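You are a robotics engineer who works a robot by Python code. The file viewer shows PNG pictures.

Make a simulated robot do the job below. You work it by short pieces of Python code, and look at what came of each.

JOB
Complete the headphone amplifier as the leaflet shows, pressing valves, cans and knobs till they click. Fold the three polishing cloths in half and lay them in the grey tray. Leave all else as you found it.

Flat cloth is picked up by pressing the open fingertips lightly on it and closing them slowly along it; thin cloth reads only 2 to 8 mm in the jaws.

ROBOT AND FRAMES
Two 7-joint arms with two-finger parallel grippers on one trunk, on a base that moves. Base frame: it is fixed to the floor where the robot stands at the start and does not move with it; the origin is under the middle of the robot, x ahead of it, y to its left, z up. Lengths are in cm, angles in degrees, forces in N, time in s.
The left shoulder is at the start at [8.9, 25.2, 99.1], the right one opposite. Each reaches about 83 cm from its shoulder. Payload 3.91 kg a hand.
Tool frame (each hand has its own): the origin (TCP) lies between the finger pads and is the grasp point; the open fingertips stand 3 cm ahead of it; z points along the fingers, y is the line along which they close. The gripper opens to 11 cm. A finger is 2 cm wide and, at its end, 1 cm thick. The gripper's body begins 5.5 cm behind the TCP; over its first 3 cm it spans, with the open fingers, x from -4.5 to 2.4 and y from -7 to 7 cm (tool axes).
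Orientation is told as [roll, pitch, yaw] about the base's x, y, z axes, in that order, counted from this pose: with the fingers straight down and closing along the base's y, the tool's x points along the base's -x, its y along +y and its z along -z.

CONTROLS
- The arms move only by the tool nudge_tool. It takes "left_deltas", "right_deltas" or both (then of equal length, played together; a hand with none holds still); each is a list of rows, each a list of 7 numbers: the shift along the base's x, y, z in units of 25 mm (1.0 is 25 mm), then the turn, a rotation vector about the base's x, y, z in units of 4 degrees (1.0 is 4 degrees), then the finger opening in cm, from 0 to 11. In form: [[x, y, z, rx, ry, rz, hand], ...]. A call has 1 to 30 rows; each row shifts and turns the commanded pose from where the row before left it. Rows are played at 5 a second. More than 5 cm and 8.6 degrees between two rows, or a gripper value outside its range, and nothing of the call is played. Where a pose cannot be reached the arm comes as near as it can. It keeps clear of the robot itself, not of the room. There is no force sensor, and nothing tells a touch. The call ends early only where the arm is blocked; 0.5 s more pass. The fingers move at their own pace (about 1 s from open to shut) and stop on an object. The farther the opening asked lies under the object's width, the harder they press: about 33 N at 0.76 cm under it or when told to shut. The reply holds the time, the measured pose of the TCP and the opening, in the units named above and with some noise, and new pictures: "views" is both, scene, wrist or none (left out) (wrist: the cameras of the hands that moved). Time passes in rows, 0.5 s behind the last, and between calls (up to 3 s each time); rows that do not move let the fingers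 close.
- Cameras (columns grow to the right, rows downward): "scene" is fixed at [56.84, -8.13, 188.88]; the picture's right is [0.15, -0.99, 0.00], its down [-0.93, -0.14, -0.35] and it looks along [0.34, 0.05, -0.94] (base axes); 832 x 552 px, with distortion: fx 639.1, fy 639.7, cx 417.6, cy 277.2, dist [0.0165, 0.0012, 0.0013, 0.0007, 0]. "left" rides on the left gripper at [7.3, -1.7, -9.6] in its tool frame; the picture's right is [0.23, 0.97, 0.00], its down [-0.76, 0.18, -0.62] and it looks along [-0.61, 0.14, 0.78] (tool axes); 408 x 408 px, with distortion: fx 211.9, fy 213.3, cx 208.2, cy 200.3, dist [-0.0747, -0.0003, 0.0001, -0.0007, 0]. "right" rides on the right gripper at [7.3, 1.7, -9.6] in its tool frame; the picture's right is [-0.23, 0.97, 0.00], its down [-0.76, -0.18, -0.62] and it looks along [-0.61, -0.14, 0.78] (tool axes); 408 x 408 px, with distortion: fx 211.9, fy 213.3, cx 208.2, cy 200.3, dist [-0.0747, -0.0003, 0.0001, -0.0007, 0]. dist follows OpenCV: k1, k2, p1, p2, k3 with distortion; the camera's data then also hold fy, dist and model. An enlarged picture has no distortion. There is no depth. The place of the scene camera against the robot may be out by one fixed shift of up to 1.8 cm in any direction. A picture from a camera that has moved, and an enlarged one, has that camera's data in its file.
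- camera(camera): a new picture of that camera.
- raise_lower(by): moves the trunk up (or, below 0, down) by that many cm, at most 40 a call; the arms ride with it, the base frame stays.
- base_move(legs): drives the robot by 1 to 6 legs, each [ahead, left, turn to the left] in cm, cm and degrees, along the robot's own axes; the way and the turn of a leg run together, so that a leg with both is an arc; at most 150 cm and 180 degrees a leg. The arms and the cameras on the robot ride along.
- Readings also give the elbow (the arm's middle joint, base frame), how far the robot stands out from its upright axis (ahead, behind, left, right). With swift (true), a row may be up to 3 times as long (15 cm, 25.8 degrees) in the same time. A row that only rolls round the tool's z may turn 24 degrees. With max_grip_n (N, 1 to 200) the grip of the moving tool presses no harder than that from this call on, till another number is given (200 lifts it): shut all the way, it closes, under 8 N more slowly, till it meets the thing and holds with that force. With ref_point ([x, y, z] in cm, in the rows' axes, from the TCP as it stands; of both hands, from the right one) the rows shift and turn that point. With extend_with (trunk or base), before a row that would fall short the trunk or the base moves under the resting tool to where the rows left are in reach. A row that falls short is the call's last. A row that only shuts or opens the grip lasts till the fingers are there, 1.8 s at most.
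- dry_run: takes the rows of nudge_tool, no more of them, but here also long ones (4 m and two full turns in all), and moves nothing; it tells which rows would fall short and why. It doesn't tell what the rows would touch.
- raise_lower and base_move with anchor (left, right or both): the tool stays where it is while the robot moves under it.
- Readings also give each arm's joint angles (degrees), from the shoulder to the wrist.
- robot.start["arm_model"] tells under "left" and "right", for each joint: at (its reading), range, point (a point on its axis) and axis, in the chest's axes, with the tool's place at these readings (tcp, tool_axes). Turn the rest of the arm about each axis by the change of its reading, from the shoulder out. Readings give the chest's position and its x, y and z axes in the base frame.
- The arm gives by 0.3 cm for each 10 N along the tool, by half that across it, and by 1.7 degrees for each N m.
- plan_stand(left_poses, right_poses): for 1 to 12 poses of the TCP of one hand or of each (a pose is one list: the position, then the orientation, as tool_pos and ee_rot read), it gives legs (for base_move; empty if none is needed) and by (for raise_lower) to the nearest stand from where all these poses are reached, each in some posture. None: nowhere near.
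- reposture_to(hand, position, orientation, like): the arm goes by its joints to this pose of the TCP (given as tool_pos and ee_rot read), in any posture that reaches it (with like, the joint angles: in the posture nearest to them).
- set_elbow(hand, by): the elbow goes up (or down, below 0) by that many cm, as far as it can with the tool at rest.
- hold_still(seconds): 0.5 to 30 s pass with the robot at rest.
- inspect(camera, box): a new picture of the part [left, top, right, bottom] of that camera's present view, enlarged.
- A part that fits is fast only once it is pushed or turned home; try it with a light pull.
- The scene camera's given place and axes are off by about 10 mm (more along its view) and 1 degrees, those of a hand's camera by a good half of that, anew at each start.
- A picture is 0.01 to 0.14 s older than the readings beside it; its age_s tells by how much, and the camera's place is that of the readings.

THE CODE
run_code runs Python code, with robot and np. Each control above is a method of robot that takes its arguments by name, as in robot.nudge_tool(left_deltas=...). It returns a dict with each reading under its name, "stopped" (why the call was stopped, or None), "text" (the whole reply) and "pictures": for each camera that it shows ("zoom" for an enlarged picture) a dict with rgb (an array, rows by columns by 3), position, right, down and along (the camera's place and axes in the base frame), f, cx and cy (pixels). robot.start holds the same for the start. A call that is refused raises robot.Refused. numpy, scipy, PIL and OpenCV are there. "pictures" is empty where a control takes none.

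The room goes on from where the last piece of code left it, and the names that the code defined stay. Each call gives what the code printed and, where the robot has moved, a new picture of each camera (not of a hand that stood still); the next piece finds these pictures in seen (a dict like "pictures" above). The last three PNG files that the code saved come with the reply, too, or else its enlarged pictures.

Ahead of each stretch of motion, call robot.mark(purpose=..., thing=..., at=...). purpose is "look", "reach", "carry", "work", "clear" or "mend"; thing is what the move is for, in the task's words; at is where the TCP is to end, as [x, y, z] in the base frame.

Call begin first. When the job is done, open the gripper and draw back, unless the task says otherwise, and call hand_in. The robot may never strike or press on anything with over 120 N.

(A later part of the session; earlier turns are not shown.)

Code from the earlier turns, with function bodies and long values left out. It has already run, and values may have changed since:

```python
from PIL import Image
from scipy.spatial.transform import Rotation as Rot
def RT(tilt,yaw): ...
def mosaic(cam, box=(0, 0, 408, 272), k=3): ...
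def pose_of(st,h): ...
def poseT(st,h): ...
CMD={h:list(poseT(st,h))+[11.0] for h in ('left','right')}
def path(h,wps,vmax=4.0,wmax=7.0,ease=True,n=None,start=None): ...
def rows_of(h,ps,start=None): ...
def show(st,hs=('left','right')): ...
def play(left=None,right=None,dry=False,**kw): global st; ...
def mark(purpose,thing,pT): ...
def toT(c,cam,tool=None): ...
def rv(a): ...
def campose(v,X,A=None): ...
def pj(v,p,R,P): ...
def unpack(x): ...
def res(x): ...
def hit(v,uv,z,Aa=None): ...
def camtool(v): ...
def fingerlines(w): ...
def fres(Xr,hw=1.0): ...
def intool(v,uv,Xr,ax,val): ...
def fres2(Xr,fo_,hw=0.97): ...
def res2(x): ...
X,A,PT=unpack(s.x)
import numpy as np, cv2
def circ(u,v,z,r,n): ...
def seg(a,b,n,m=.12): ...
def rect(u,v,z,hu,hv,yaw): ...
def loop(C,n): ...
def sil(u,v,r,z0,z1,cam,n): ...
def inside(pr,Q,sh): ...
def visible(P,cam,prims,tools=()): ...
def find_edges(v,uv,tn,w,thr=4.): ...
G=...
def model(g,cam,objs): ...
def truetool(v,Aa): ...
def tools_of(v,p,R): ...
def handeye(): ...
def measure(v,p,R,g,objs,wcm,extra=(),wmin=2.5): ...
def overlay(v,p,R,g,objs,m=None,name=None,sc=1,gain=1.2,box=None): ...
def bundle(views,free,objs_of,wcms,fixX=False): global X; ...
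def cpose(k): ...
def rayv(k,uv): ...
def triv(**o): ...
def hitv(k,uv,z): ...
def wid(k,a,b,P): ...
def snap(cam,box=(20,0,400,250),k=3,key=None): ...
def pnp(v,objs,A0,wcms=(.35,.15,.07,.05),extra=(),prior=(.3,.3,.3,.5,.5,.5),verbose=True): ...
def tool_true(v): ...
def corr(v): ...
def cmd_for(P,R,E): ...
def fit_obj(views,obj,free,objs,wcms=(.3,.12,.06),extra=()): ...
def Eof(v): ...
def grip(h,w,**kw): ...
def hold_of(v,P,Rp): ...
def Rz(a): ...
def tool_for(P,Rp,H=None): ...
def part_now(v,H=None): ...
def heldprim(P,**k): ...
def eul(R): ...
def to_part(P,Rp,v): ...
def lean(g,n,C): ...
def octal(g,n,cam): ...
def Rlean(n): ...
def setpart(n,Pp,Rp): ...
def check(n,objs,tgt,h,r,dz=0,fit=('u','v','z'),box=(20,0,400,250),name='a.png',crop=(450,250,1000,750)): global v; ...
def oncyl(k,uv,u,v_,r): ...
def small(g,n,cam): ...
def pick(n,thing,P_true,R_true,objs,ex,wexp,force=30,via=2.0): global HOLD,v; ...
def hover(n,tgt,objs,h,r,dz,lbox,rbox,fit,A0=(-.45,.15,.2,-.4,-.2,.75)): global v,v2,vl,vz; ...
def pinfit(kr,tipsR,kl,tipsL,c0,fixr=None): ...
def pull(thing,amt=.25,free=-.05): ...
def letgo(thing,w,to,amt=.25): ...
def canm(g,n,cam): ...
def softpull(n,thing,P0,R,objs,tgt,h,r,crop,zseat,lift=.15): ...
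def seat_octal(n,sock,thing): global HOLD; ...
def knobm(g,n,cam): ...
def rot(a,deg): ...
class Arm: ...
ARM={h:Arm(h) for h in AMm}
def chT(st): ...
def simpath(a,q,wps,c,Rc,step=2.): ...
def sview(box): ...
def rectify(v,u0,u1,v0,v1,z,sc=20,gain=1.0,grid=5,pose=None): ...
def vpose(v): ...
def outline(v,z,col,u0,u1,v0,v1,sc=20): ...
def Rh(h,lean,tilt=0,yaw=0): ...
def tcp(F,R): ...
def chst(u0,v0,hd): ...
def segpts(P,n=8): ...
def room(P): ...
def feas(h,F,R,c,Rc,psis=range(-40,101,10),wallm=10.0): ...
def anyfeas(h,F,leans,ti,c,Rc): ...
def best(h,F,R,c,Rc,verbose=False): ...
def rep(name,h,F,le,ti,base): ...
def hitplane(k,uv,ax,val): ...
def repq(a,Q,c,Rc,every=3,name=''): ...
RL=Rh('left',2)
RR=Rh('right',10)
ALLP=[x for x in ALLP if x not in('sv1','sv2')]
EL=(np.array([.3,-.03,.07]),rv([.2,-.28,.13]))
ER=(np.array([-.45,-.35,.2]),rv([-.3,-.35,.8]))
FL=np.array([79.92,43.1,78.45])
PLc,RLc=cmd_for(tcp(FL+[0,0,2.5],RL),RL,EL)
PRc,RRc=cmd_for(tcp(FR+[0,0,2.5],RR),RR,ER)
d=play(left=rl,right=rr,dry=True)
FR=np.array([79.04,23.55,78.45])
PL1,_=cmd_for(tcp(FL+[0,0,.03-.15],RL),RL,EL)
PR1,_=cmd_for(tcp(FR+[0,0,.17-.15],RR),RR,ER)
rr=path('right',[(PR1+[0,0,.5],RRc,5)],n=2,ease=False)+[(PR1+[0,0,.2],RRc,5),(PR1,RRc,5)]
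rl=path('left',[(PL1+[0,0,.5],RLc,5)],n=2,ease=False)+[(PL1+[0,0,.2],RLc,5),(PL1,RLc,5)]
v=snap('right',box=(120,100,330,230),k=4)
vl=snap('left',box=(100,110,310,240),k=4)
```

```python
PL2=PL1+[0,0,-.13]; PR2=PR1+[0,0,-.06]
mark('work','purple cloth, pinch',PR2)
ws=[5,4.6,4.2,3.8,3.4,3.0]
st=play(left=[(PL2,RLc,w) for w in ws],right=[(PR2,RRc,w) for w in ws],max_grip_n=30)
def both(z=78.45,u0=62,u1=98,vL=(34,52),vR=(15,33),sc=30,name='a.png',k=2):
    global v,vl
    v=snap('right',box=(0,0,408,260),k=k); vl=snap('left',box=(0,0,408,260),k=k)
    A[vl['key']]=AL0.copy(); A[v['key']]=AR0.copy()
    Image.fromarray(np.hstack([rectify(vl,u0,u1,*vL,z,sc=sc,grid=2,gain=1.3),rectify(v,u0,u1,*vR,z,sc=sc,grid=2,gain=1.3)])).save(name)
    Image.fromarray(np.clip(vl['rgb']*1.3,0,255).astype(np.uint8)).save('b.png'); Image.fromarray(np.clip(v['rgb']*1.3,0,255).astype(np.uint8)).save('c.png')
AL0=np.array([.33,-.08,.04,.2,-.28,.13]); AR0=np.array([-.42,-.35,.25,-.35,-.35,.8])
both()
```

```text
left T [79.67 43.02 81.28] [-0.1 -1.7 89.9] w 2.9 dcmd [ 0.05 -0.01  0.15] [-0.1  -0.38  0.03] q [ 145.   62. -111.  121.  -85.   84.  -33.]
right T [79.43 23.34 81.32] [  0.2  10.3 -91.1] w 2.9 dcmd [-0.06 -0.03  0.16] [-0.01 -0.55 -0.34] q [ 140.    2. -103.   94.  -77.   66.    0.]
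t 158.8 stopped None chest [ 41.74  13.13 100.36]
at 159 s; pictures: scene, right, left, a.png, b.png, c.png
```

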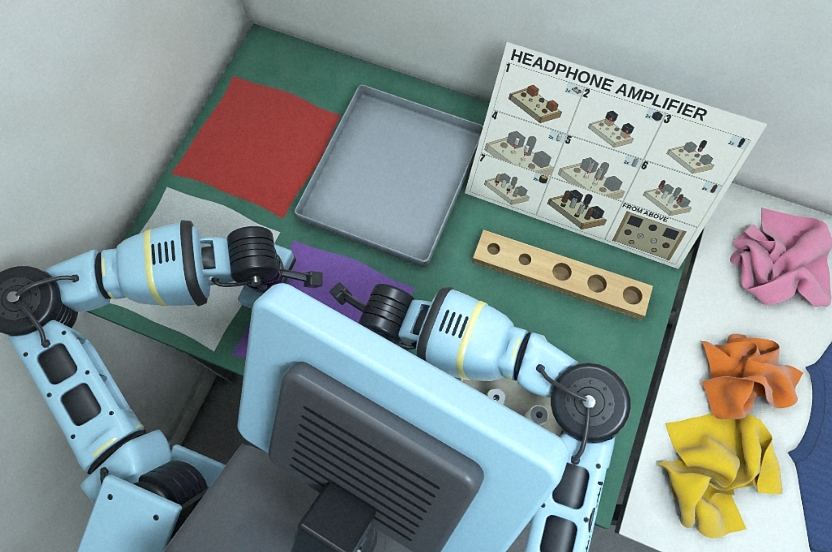

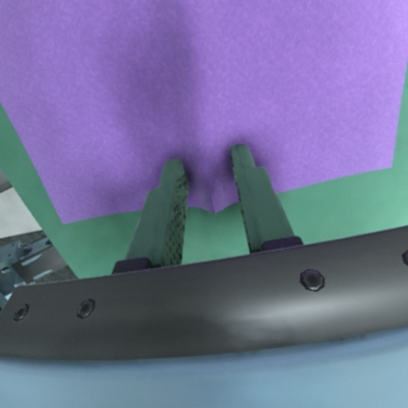

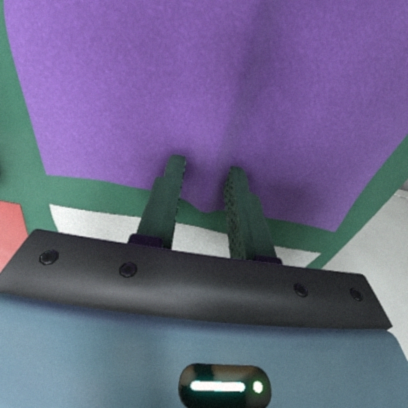

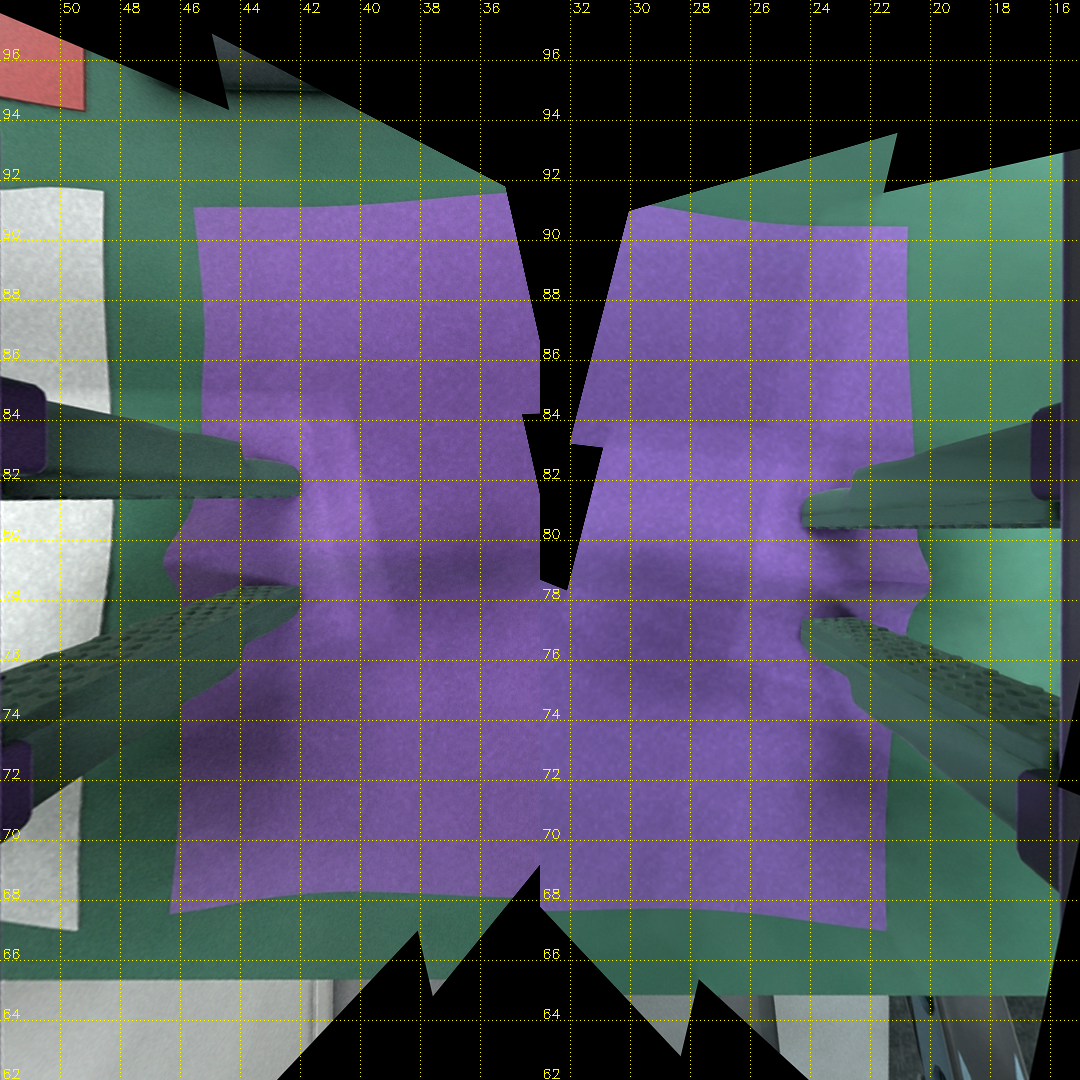

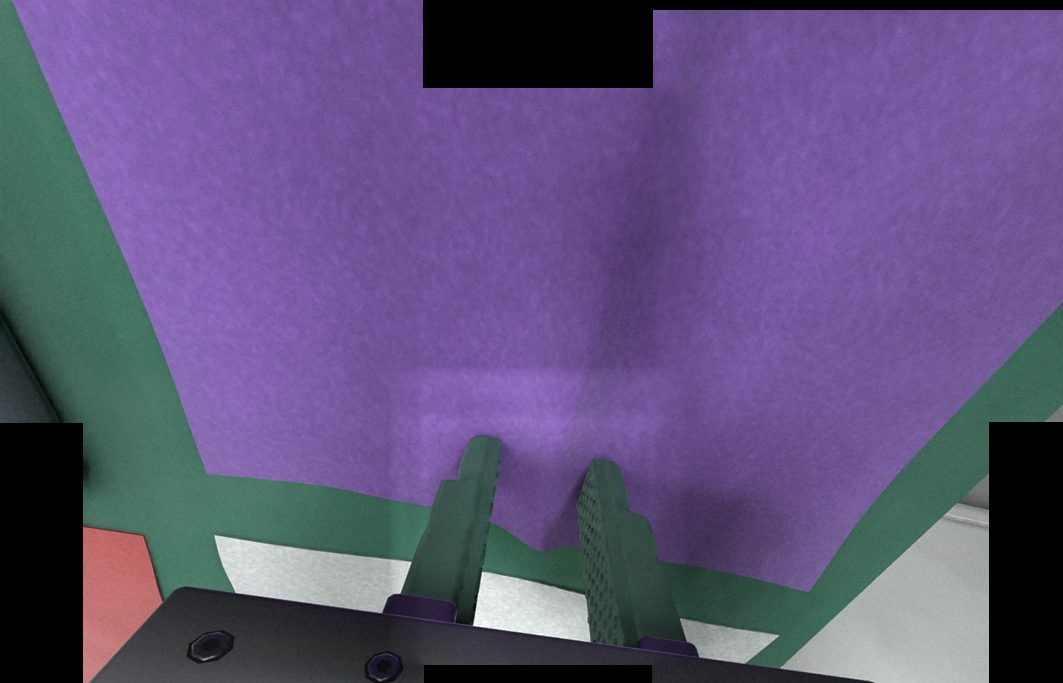

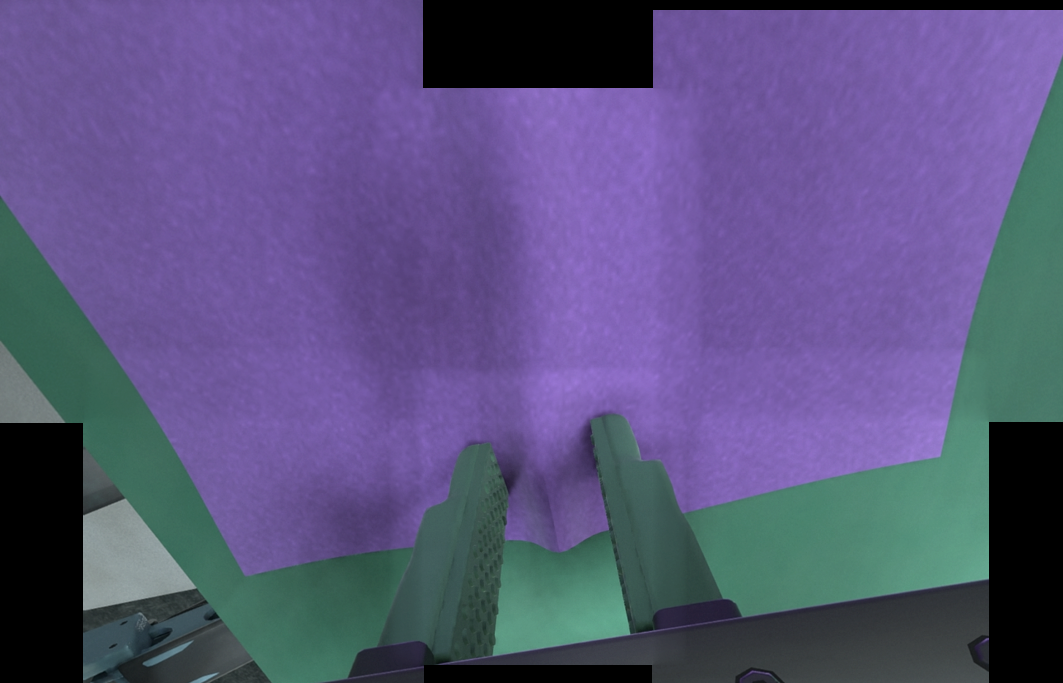

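```python
def about_tip(P,R,Rd):
    F=P+3*R[:,2]; R2=Rd@R; return F-3*R2[:,2],R2
PL3,RL3=about_tip(PL2,RLc,rot([0,1,0],-.35)); PR3,RR3=about_tip(PR2,RRc,rot([0,1,0],-.45))
ws=[2.6,2.2,1.8,1.4,1.0,.6,0,0]
st=play(left=[(PL3,RL3,w) for w in ws],right=[(PR3,RR3,w) for w in ws],max_grip_n=30)
both()
```

```text
left T [79.65 42.99 81.29] [ 0.1 -1.8 89.8] w 0.2 dcmd [ 0.05 -0.03  0.16] [ 0.    0.17 -0.07] q [ 145.   62. -111.  121.  -85.   84.  -33.]
right T [79.4  23.33 81.32] [  0.4  10.5 -90.9] w 0.2 dcmd [-0.07 -0.05  0.16] [ 0.19 -0.3  -0.17] q [ 140.    2. -103.   94.  -78.   66.    1.]
t 161.0 stopped None chest [ 41.73  13.15 100.38]
at 161 s; pictures: scene, right, left, a.png, b.png, c.png
```

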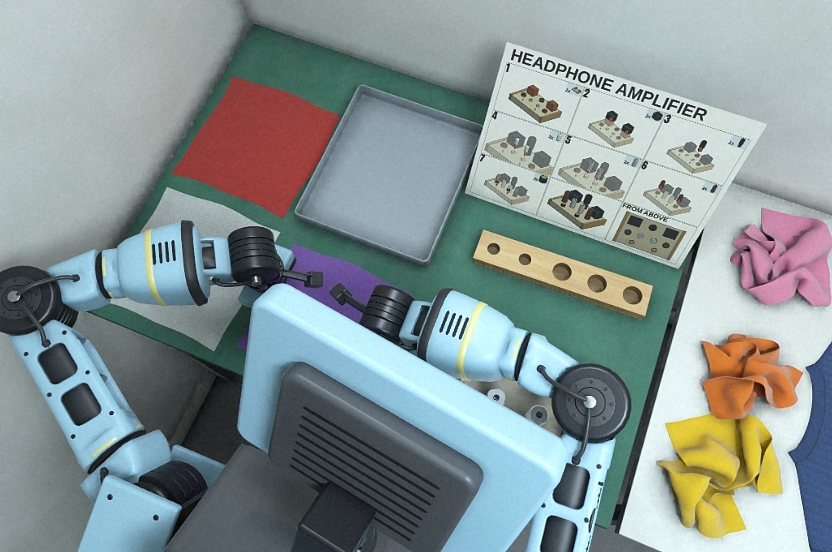

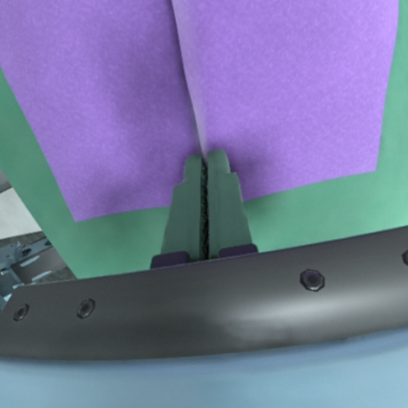

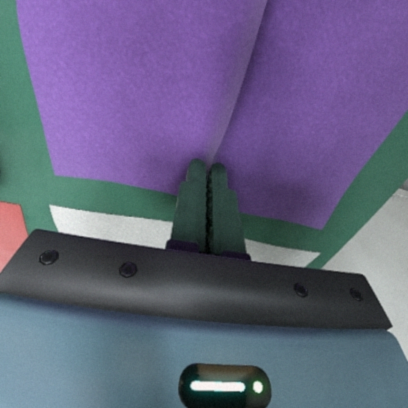

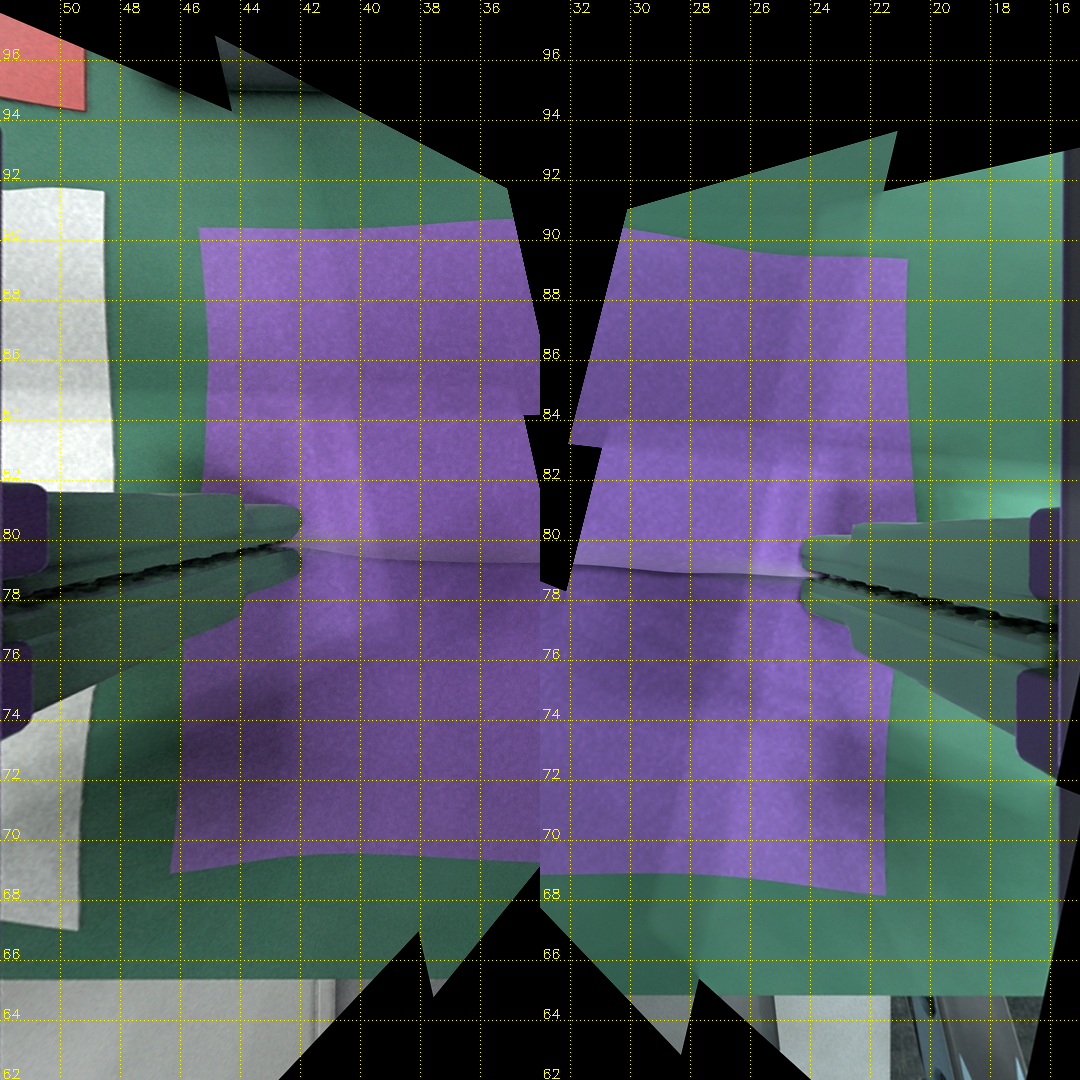

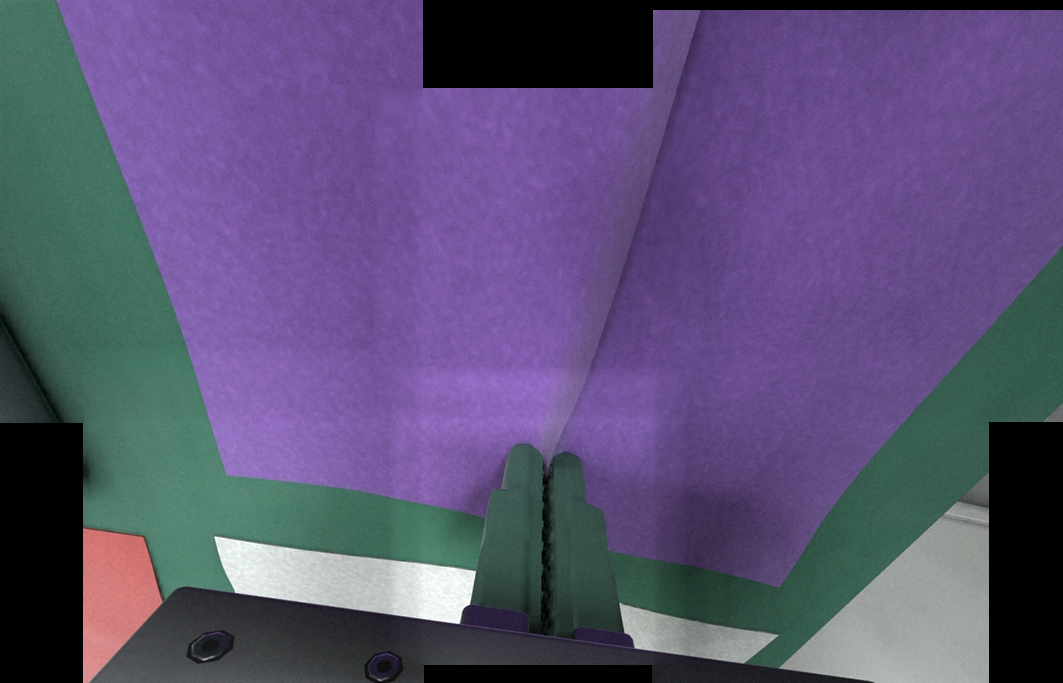

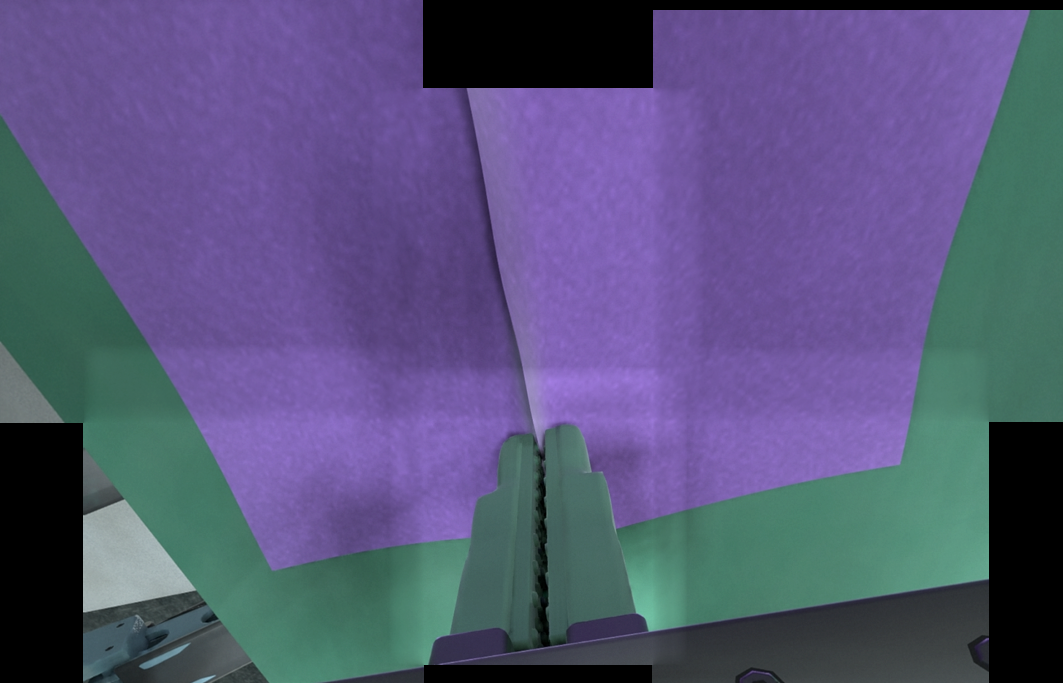

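```python
def cmdF(h,F,R):
    return cmd_for(tcp(F,R),R,EL if h=='left' else ER)
def two(wps,w=0,vmax=2.5,wmax=5.,ease=True,n=None):
    """wps: list of (FL,RL,FR,RR[,w]) true fingertip poses; both hands share one time law"""
    K=[(CMD['left'][0],CMD['left'][1],CMD['right'][0],CMD['right'][1],CMD['right'][2])]
    for x in wps:
        a=cmdF('left',x[0],x[1]); b=cmdF('right',x[2],x[3]); K.append((a[0],a[1],b[0],b[1],x[4] if len(x)>4 else w))
    ang=lambda A_,B_: np.degrees(Rot.from_matrix(B_@A_.T).magnitude())
    d=[max(np.linalg.norm(b[0]-a[0])/vmax,np.linalg.norm(b[2]-a[2])/vmax,ang(a[1],b[1])/wmax,ang(a[3],b[3])/wmax,1e-3) for a,b in zip(K,K[1:])]
    S=np.r_[0,np.cumsum(d)]; N=n or int(np.ceil(S[-1]+(1 if ease else 0)))
    wt=np.ones(N)
    if ease and N>2: wt[0]=wt[-1]=.5
    s=np.cumsum(wt)/wt.sum()*S[-1]
    from scipy.interpolate import PchipInterpolator as PI
    def curve(i):
        Y=np.array([k[i] for k in K]); return PI(S,Y,axis=0)(s) if len(K)>2 else Y[0]+(Y[1]-Y[0])*(s/S[-1])[:,None]
    from scipy.spatial.transform import Slerp
    def sl(i): return Slerp(S,Rot.from_matrix([k[i] for k in K]))(np.clip(s,0,S[-1])).as_matrix()
    W=[K[min(np.searchsorted(S,x-1e-9),len(K)-1)][4] for x in s]
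    return list(zip(curve(0),sl(1),W)),list(zip(curve(2),sl(3),W))
def sim2(rl,rr,st,every=3):
    c,Rc=chT(st)
    for h,rows in (('left',rl),('right',rr)):
        a=ARM[h]; Q=simpath(a,np.array(st[h+'_joint angles']),[(r[0],r[1]) for r in rows],c,Rc,step=3)
        Ps=[a.world(q,c,Rc)[2] for q in Q]; rm=np.array([room(P) for P in Ps])
        print(h,'min margin %.0f'%min(a.marg(q).min() for q in Q),'J4 min %.0f'%Q[:,3].min(),'room',np.round(rm.min(0),1),'elbow v max %.1f'%max(P[3][1] for P in Ps),'end q',np.round(Q[-1]).astype(int),'psi %.0f'%a.psi(Q[-1],c,Rc))
def hold2(u,z,tilt,vl_=43.0,vr_=23.85,ll=2,lr=10,du=.1):
    return (np.array([u+du,vl_,z]),Rh('left',ll,tilt),np.array([u-du,vr_,z+(lr-ll)*.015]),Rh('right',lr,tilt))
rl,rr=two([(np.array([79.95,43.08,82]),Rh('left',2,1),np.array([79.05,23.6,82.1]),Rh('right',10,1)),hold2(79.8,89,6,du=.3),hold2(83,93.8,16)],vmax=2.0)
print(len(rl)); sim2(rl,rr,st)
d=play(left=rl,right=rr,dry=True)
if d['text'].startswith('every'):
    mark('work','purple cloth, fold',rr[-1][0])
    st=play(left=rl,right=rr)
    v=snap('right',box=(0,0,408,260),k=2); vl=snap('left',box=(0,0,408,260),k=2)
    Image.fromarray(np.clip(vl['rgb']*1.3,0,255).astype(np.uint8)).save('b.png'); Image.fromarray(np.clip(v['rgb']*1.3,0,255).astype(np.uint8)).save('c.png')
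```

```text
10
left min margin 10 J4 min 120 room [11.7 22.7 33.3] elbow v max 66.8 end q [ 160   62 -101  120  -81   92  -33] psi 2
right min margin 15 J4 min 90 room [58.1 22.4  8.9] elbow v max -10.1 end q [155   2 -95  90 -76  75  -2] psi 24
every row is in reach
left T [82.04 42.93 96.56] [-15.8  -1.8  90.3] w 0.2 dcmd [ 0.07  0.   -0.05] [ 0.08 -0.07 -0.11] q [154.  62. -93. 120. -82.  95. -33.]
right T [82.5  23.59 96.5 ] [ 15.9   9.9 -88.2] w 0.2 dcmd [-0.03 -0.09 -0.06] [-0.02 -0.01 -0.13] q [155.   2. -94.  91. -77.  76.  -1.]
t 163.6 stopped None chest [ 41.79  13.15 100.28]
at 165 s; pictures: scene, right, left, b.png, c.png
```

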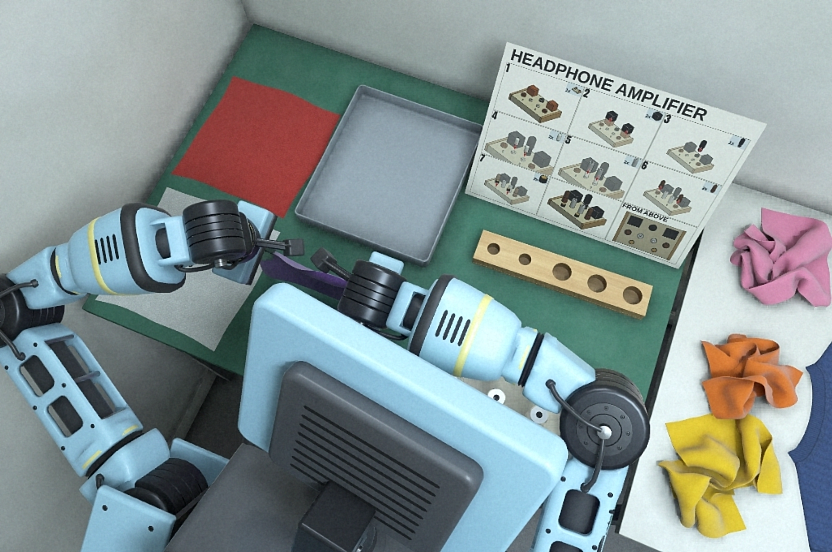

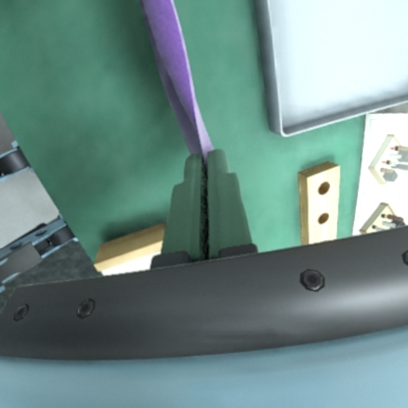

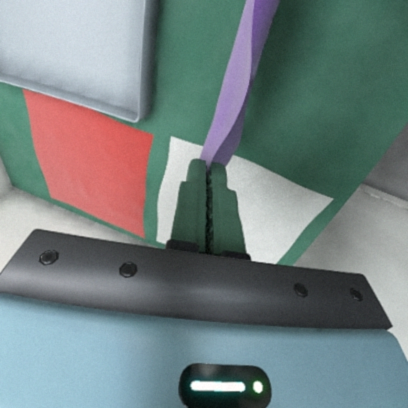

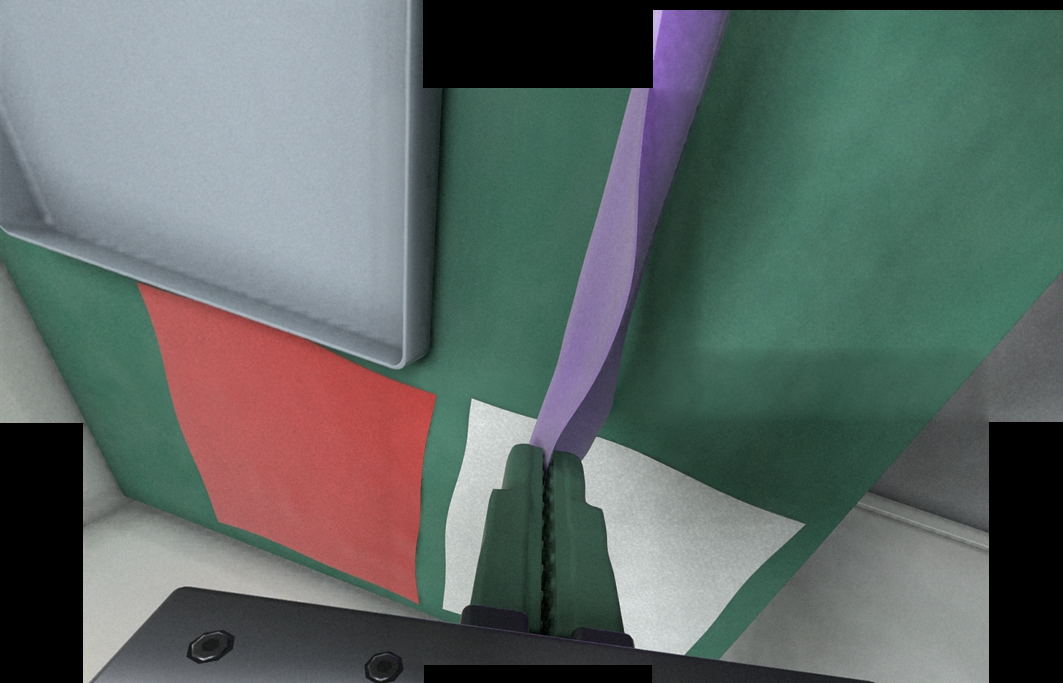

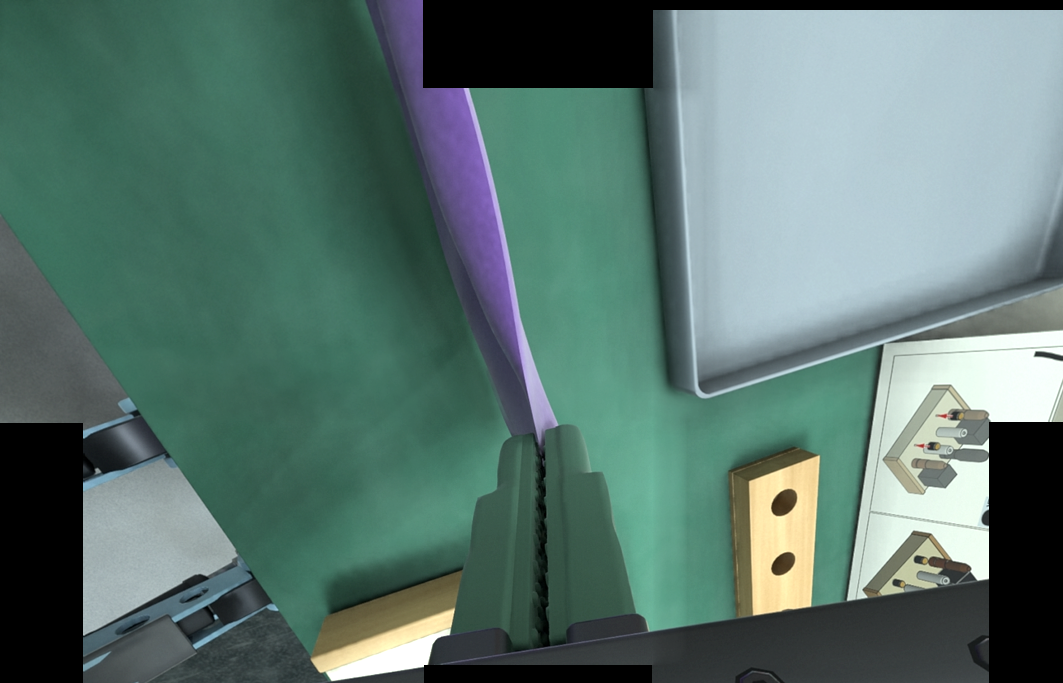

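```python
kw=dict(vl_=43.05,vr_=23.75)
rl,rr=two([hold2(93,94.6,28,**kw),hold2(105,94.2,38,**kw),hold2(111,92.6,41,**kw)],vmax=2.8)
print(len(rl)); sim2(rl,rr,st)
d=play(left=rl,right=rr,dry=True)
def look2(box=(0,0,408,260),k=2,gain=1.2):
    global v,vl
    v=snap('right',box=box,k=k); vl=snap('left',box=box,k=k)
    A[vl['key']]=AL0.copy(); A[v['key']]=AR0.copy()
    Image.fromarray(np.clip(vl['rgb']*gain,0,255).astype(np.uint8)).save('b.png'); Image.fromarray(np.clip(v['rgb']*gain,0,255).astype(np.uint8)).save('c.png')
if d['text'].startswith('every'):
    mark('carry','purple cloth',rr[-1][0])
    st=play(left=rl,right=rr)
    look2()
    vs=sview((270,110,490,290)); Image.fromarray(vs['rgb']).save('a.png')
```

```text
11
left min margin 16 J4 min 76 room [12.2 24.5 37.6] elbow v max 66.3 end q [ 140   40  -96   76 -107   64  -49] psi 4
right min margin 6 J4 min 29 room [58.1 24.6 11.8] elbow v max 0.6 end q [ 140  -17 -102   29  -93   59  -42] psi 19
right hand would fall short: row 10, 11 (row 10: the arm would meet the robot's body; short by 1.8 cm and 1.0 degrees; no clear posture reaches the last pose from here; it does with the base 10.0 cm ahead and 0.0 to the left; it does with the tool turned by [6.0, -12.0, 5.0] degrees about the base axes; with extend_with the robot looks for a place from which the rows are in reach)
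at 165 s; pictures: scene
```

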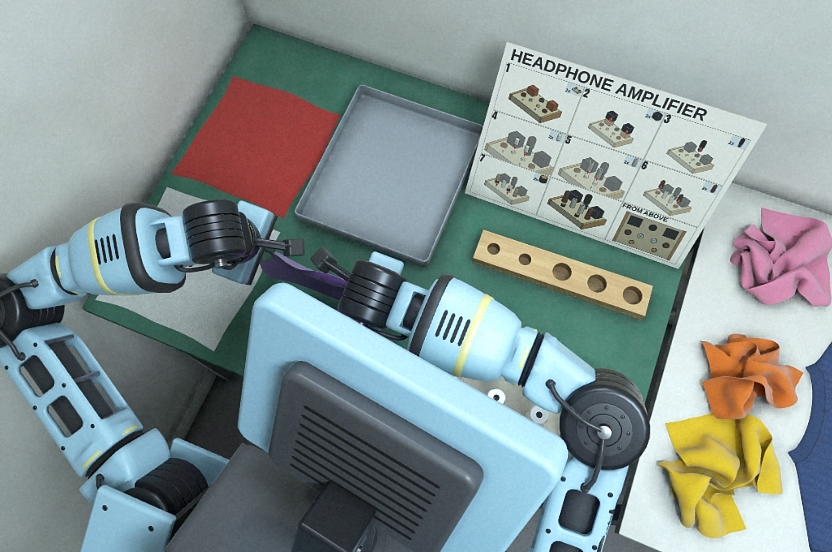

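```python
for ti,lr,uu in [(41,10,108),(41,10,109.5),(48,12,111),(52,12,111),(52,14,111),(55,14,111.5)]:
    rl,rr=two([hold2(93,94.6,30,**kw),hold2(104,94.2,ti-4,lr=lr,**kw),hold2(uu,92.6,ti,lr=lr,**kw)],vmax=2.8)
    print('---',ti,lr,uu); sim2(rl,rr,st); d=play(left=rl,right=rr,dry=True)
```

```text
--- 41 10 108
left min margin 16 J4 min 85 room [12.2 25.5 36.9] elbow v max 66.3 end q [ 142   45  -96   85 -108   66  -45] psi 4
right min margin 13 J4 min 48 room [58.1 25.9 13.5] elbow v max -3.4 end q [ 144  -10 -104   48  -96   59  -29] psi 23
every row is in reach
--- 41 10 109.5
left min margin 16 J4 min 80 room [12.2 25.5 37.3] elbow v max 66.3 end q [ 141   42  -96   80 -108   65  -47] psi 4
right min margin 10 J4 min 40 room [58.1 25.4 12.7] elbow v max -1.8 end q [ 142  -13 -104   40  -95   59  -34] psi 21
right hand would fall short: row 11 (row 11: the arm would meet the robot's body; short by 0.7 cm and 0.0 degrees; the last pose is in reach with the trunk moved by 5.0 cm; with extend_with the robot looks for a place from which the rows are in reach)
--- 48 12 111
left min margin 16 J4 min 83 room [12.2 24.9 36.4] elbow v max 66.3 end q [ 140   44  -97   83 -115   59  -42] psi 4
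right min margin 13 J4 min 46 room [58.2 25.3 12.5] elbow v max -3.3 end q [ 142  -10 -106   46 -102   52  -28] psi 23
every row is in reach
--- 52 12 111
left min margin 16 J4 min 86 room [12.2 24.5 35.7] elbow v max 66.3 end q [ 139   45  -97   86 -121   57  -37] psi 4
right min margin 14 J4 min 51 room [58.2 25.6 12.9] elbow v max -4.2 end q [ 143   -9 -109   51 -108   49  -20] psi 26
every row is in reach
--- 52 14 111
left min margin 16 J4 min 86 room [12.2 24.5 35.7] elbow v max 66.3 end q [ 139   45  -97   86 -121   57  -37] psi 4
right min margin 15 J4 min 52 room [58.1 25.5 12.8] elbow v max -5.0 end q [ 143   -7 -108   52 -108   48  -21] psi 25
every row is in reach
--- 55 14 111.5
left min margin 16 J4 min 87 room [12.2 24.3 35.3] elbow v max 66.3 end q [ 138   46  -97   87 -125   54  -34] psi 5
right min margin 15 J4 min 54 room [58.1 25.5 12.4] elbow v max -5.1 end q [ 143   -7 -110   54 -112   46  -17] psi 27
every row is in reach
at 165 s; pictures: scene
```

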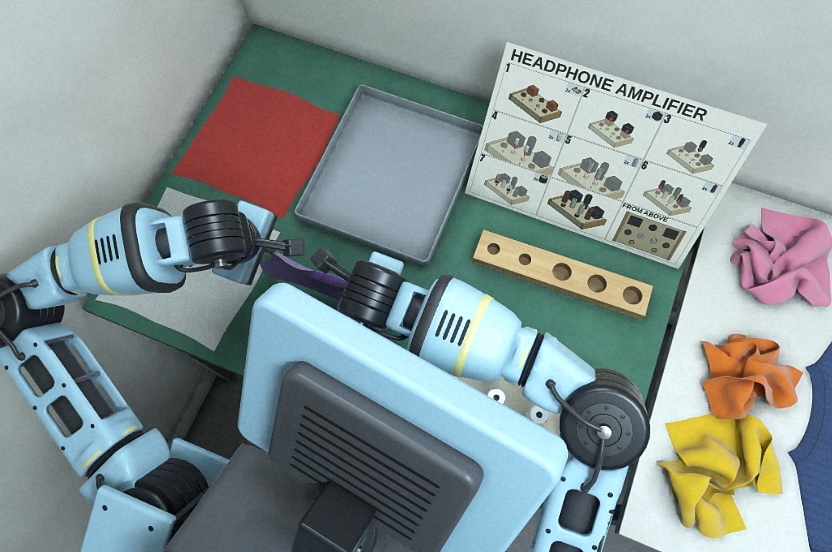

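```python
rl,rr=two([hold2(93,94.8,30,**kw),hold2(104,94.4,45,lr=12,**kw),hold2(110.8,92.6,49,lr=12,**kw)],vmax=2.8)
d=play(left=rl,right=rr,dry=True)
if d['text'].startswith('every'):
    mark('carry','purple cloth',rr[-1][0])
    st=play(left=rl,right=rr)
    look2()
    vs=sview((270,110,490,290)); Image.fromarray(vs['rgb']).save('a.png')
```

```text
every row is in reach
left T [108.42  43.06  94.48] [-48.7  -1.1  91.3] w 0.2 dcmd [ 0.09  0.08 -0.02] [-0.02  0.03 -0.07] q [ 139.   44.  -96.   84. -117.   59.  -41.]
right T [108.84  23.44  94.37] [ 49.7   8.  -81.8] w 0.2 dcmd [-0.09 -0.03 -0.11] [-0.13 -0.4  -0.12] q [ 142.   -9. -107.   49. -104.   51.  -24.]
t 167.7 stopped None chest [ 41.8   13.16 100.25]
at 169 s; pictures: scene, right, left, b.png, c.png, a.png
```

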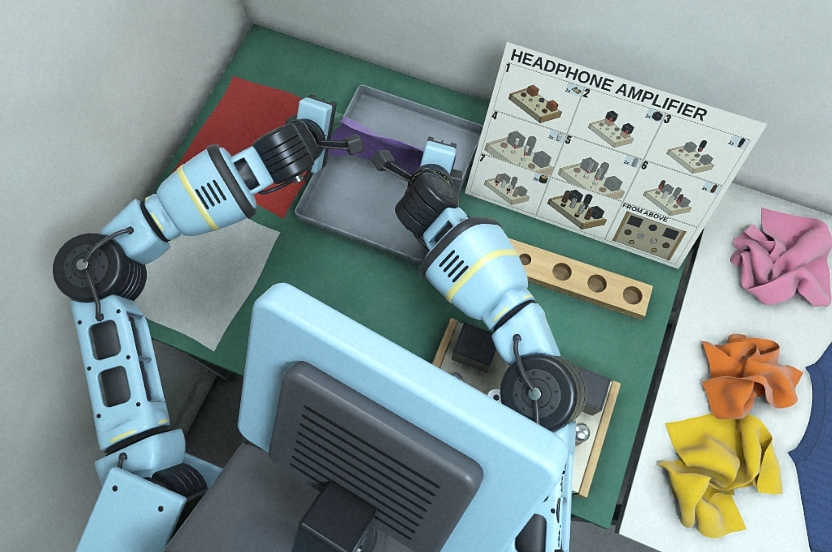

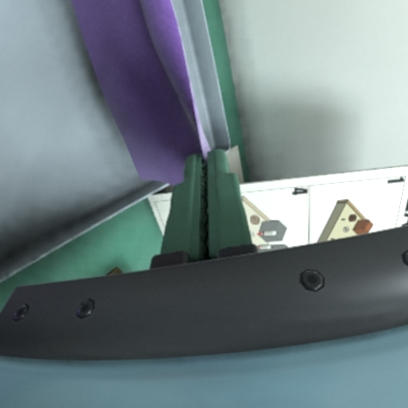

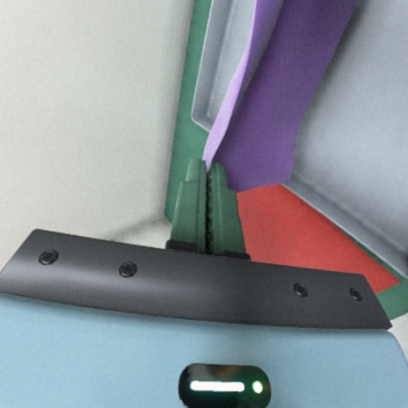

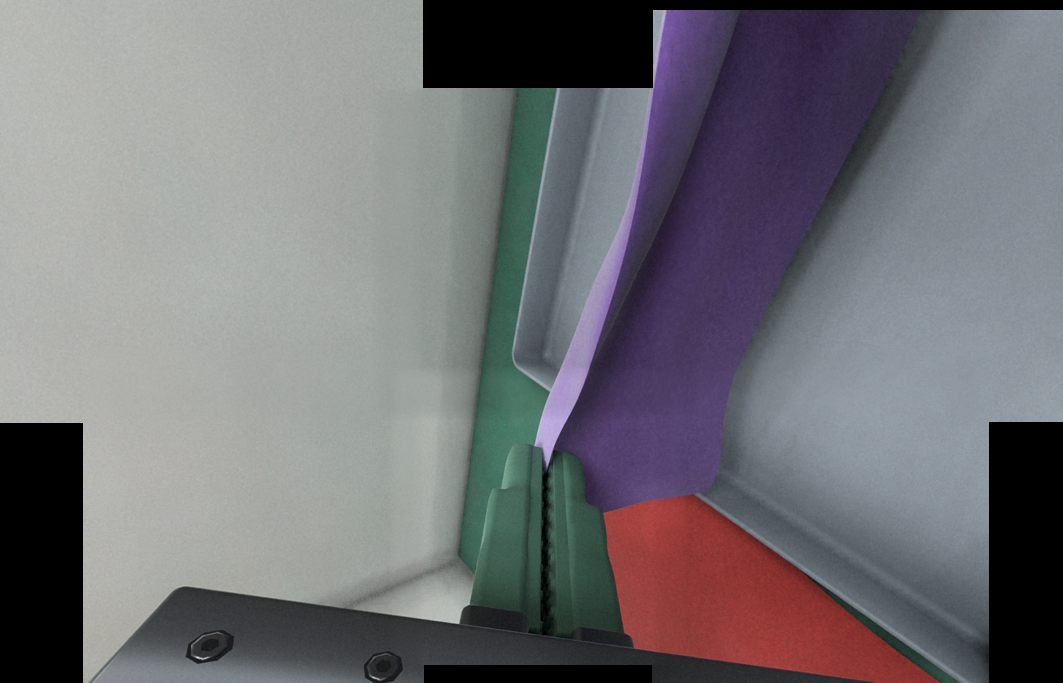

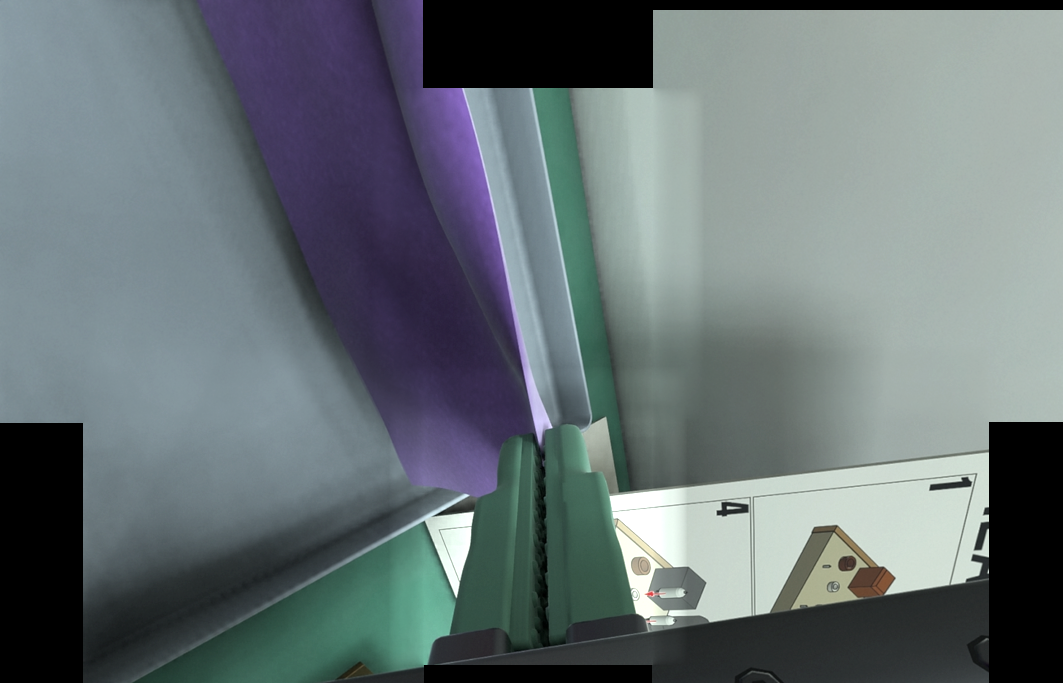

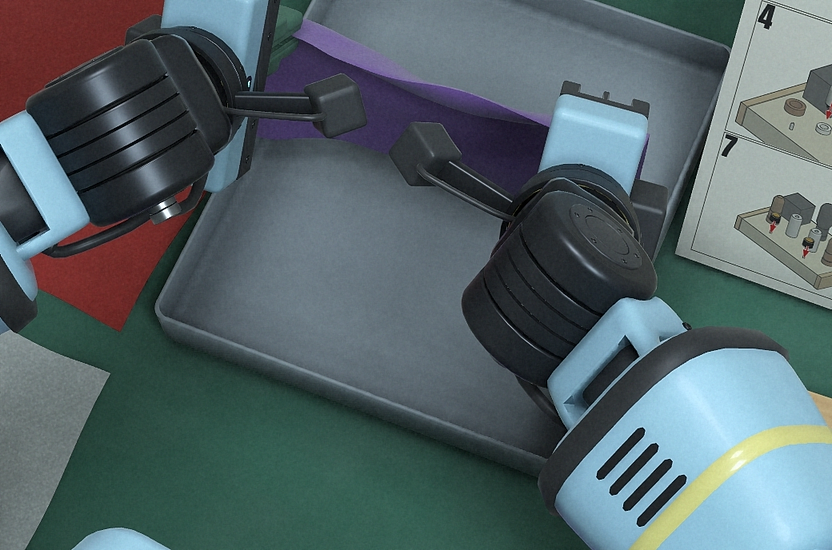

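```python
for uu in (110.3,111.3,112.3):
    print(uu,'L',np.round(hitplane(vl['key'],(712,490),0,uu),2),np.round(hitplane(vl['key'],(735,380),0,uu),2),np.round(hitplane(vl['key'],(880,90),0,uu),2),'R',np.round(hitplane(v['key'],(412,484),0,uu),2),np.round(hitplane(v['key'],(240,120),0,uu),2))
for uv in [(700,495),(860,603),(970,680)]: print('rim L',hitv(vl['key'],uv,81.6))
for uv in [(460,497),(300,585),(135,678)]: print('rim R',hitv(v['key'],uv,81.6))
for uv in [(740,480),(900,590)]: print('floor L',hitv(vl['key'],uv,78.7))
```

```text
110.3 L [110.3   48.21  77.04] [110.3   40.47  82.23] [110.3   31.38  82.68] R [110.3   21.88  83.47] [110.3   35.82  81.63]
111.3 L [111.3   49.94  73.77] [111.3   41.17  79.65] [111.3   30.87  80.15] R [111.3   21.2   81.22] [111.3   36.84  79.16]
112.3 L [112.3   51.67  70.5 ] [112.3   41.87  77.07] [112.3   30.37  77.63] R [112.3   20.52  78.96] [112.3   37.86  76.68]
rim L [109.32  46.42  81.6 ]
rim L [100.89  46.31  81.6 ]
rim L [96.61 46.35 81.6 ]
rim R [113.51  19.42  81.6 ]
rim R [104.44  19.42  81.6 ]
rim R [98.41 19.34 81.6 ]
floor L [108.73  45.88  78.7 ]
floor L [99.94 46.22 78.7 ]
at 169 s; pictures: none, as the robot has not moved
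```

```python
kw=dict(vl_=42.88,vr_=23.1)
kw2=dict(vl_=42.92,vr_=23.3)
rl,rr=two([hold2(110.7,90.2,49,lr=12,**kw),hold2(109.4,89.0,48,lr=12,**kw),hold2(107.8,88.0,46,lr=12,**kw),hold2(105,85.4,42,lr=12,**kw),hold2(102,82.4,36,lr=11,**kw2),hold2(99.9,80.35,32,lr=10,**kw2)],vmax=1.1)
print(len(rl)); sim2(rl,rr,st)
d=play(left=rl,right=rr,dry=True)
if d['text'].startswith('every'):
    mark('work','purple cloth, lay in tray',rr[-1][0])
    st=play(left=rl,right=rr)
    look2()
    vs=sview((270,110,490,290)); Image.fromarray(vs['rgb']).save('a.png')
```

```text
16
left min margin 31 J4 min 85 room [15.3 20.7 32.9] elbow v max 63.2 end q [ 134   53 -101  102 -113   66  -34] psi 7
right min margin 14 J4 min 49 room [58.6 20.4  7.3] elbow v max -4.1 end q [ 139   -3 -109   72 -102   58   -9] psi 24
every row is in reach
left T [98.15 42.84 82.79] [-31.8  -1.5  91. ] w 0.2 dcmd [ 0.04 -0.   -0.03] [ 0.   -0.07  0.08] q [ 134.   53. -100.  102. -113.   66.  -34.]
right T [98.7  23.07 82.64] [ 32.4   8.7 -85.3] w 0.2 dcmd [ 0.02 -0.06 -0.14] [-0.07 -0.33  0.16] q [ 138.   -3. -109.   72. -103.   58.   -9.]
t 172.8 stopped None chest [ 41.8   13.15 100.26]
at 173 s; pictures: scene, right, left, b.png, c.png, a.png
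```

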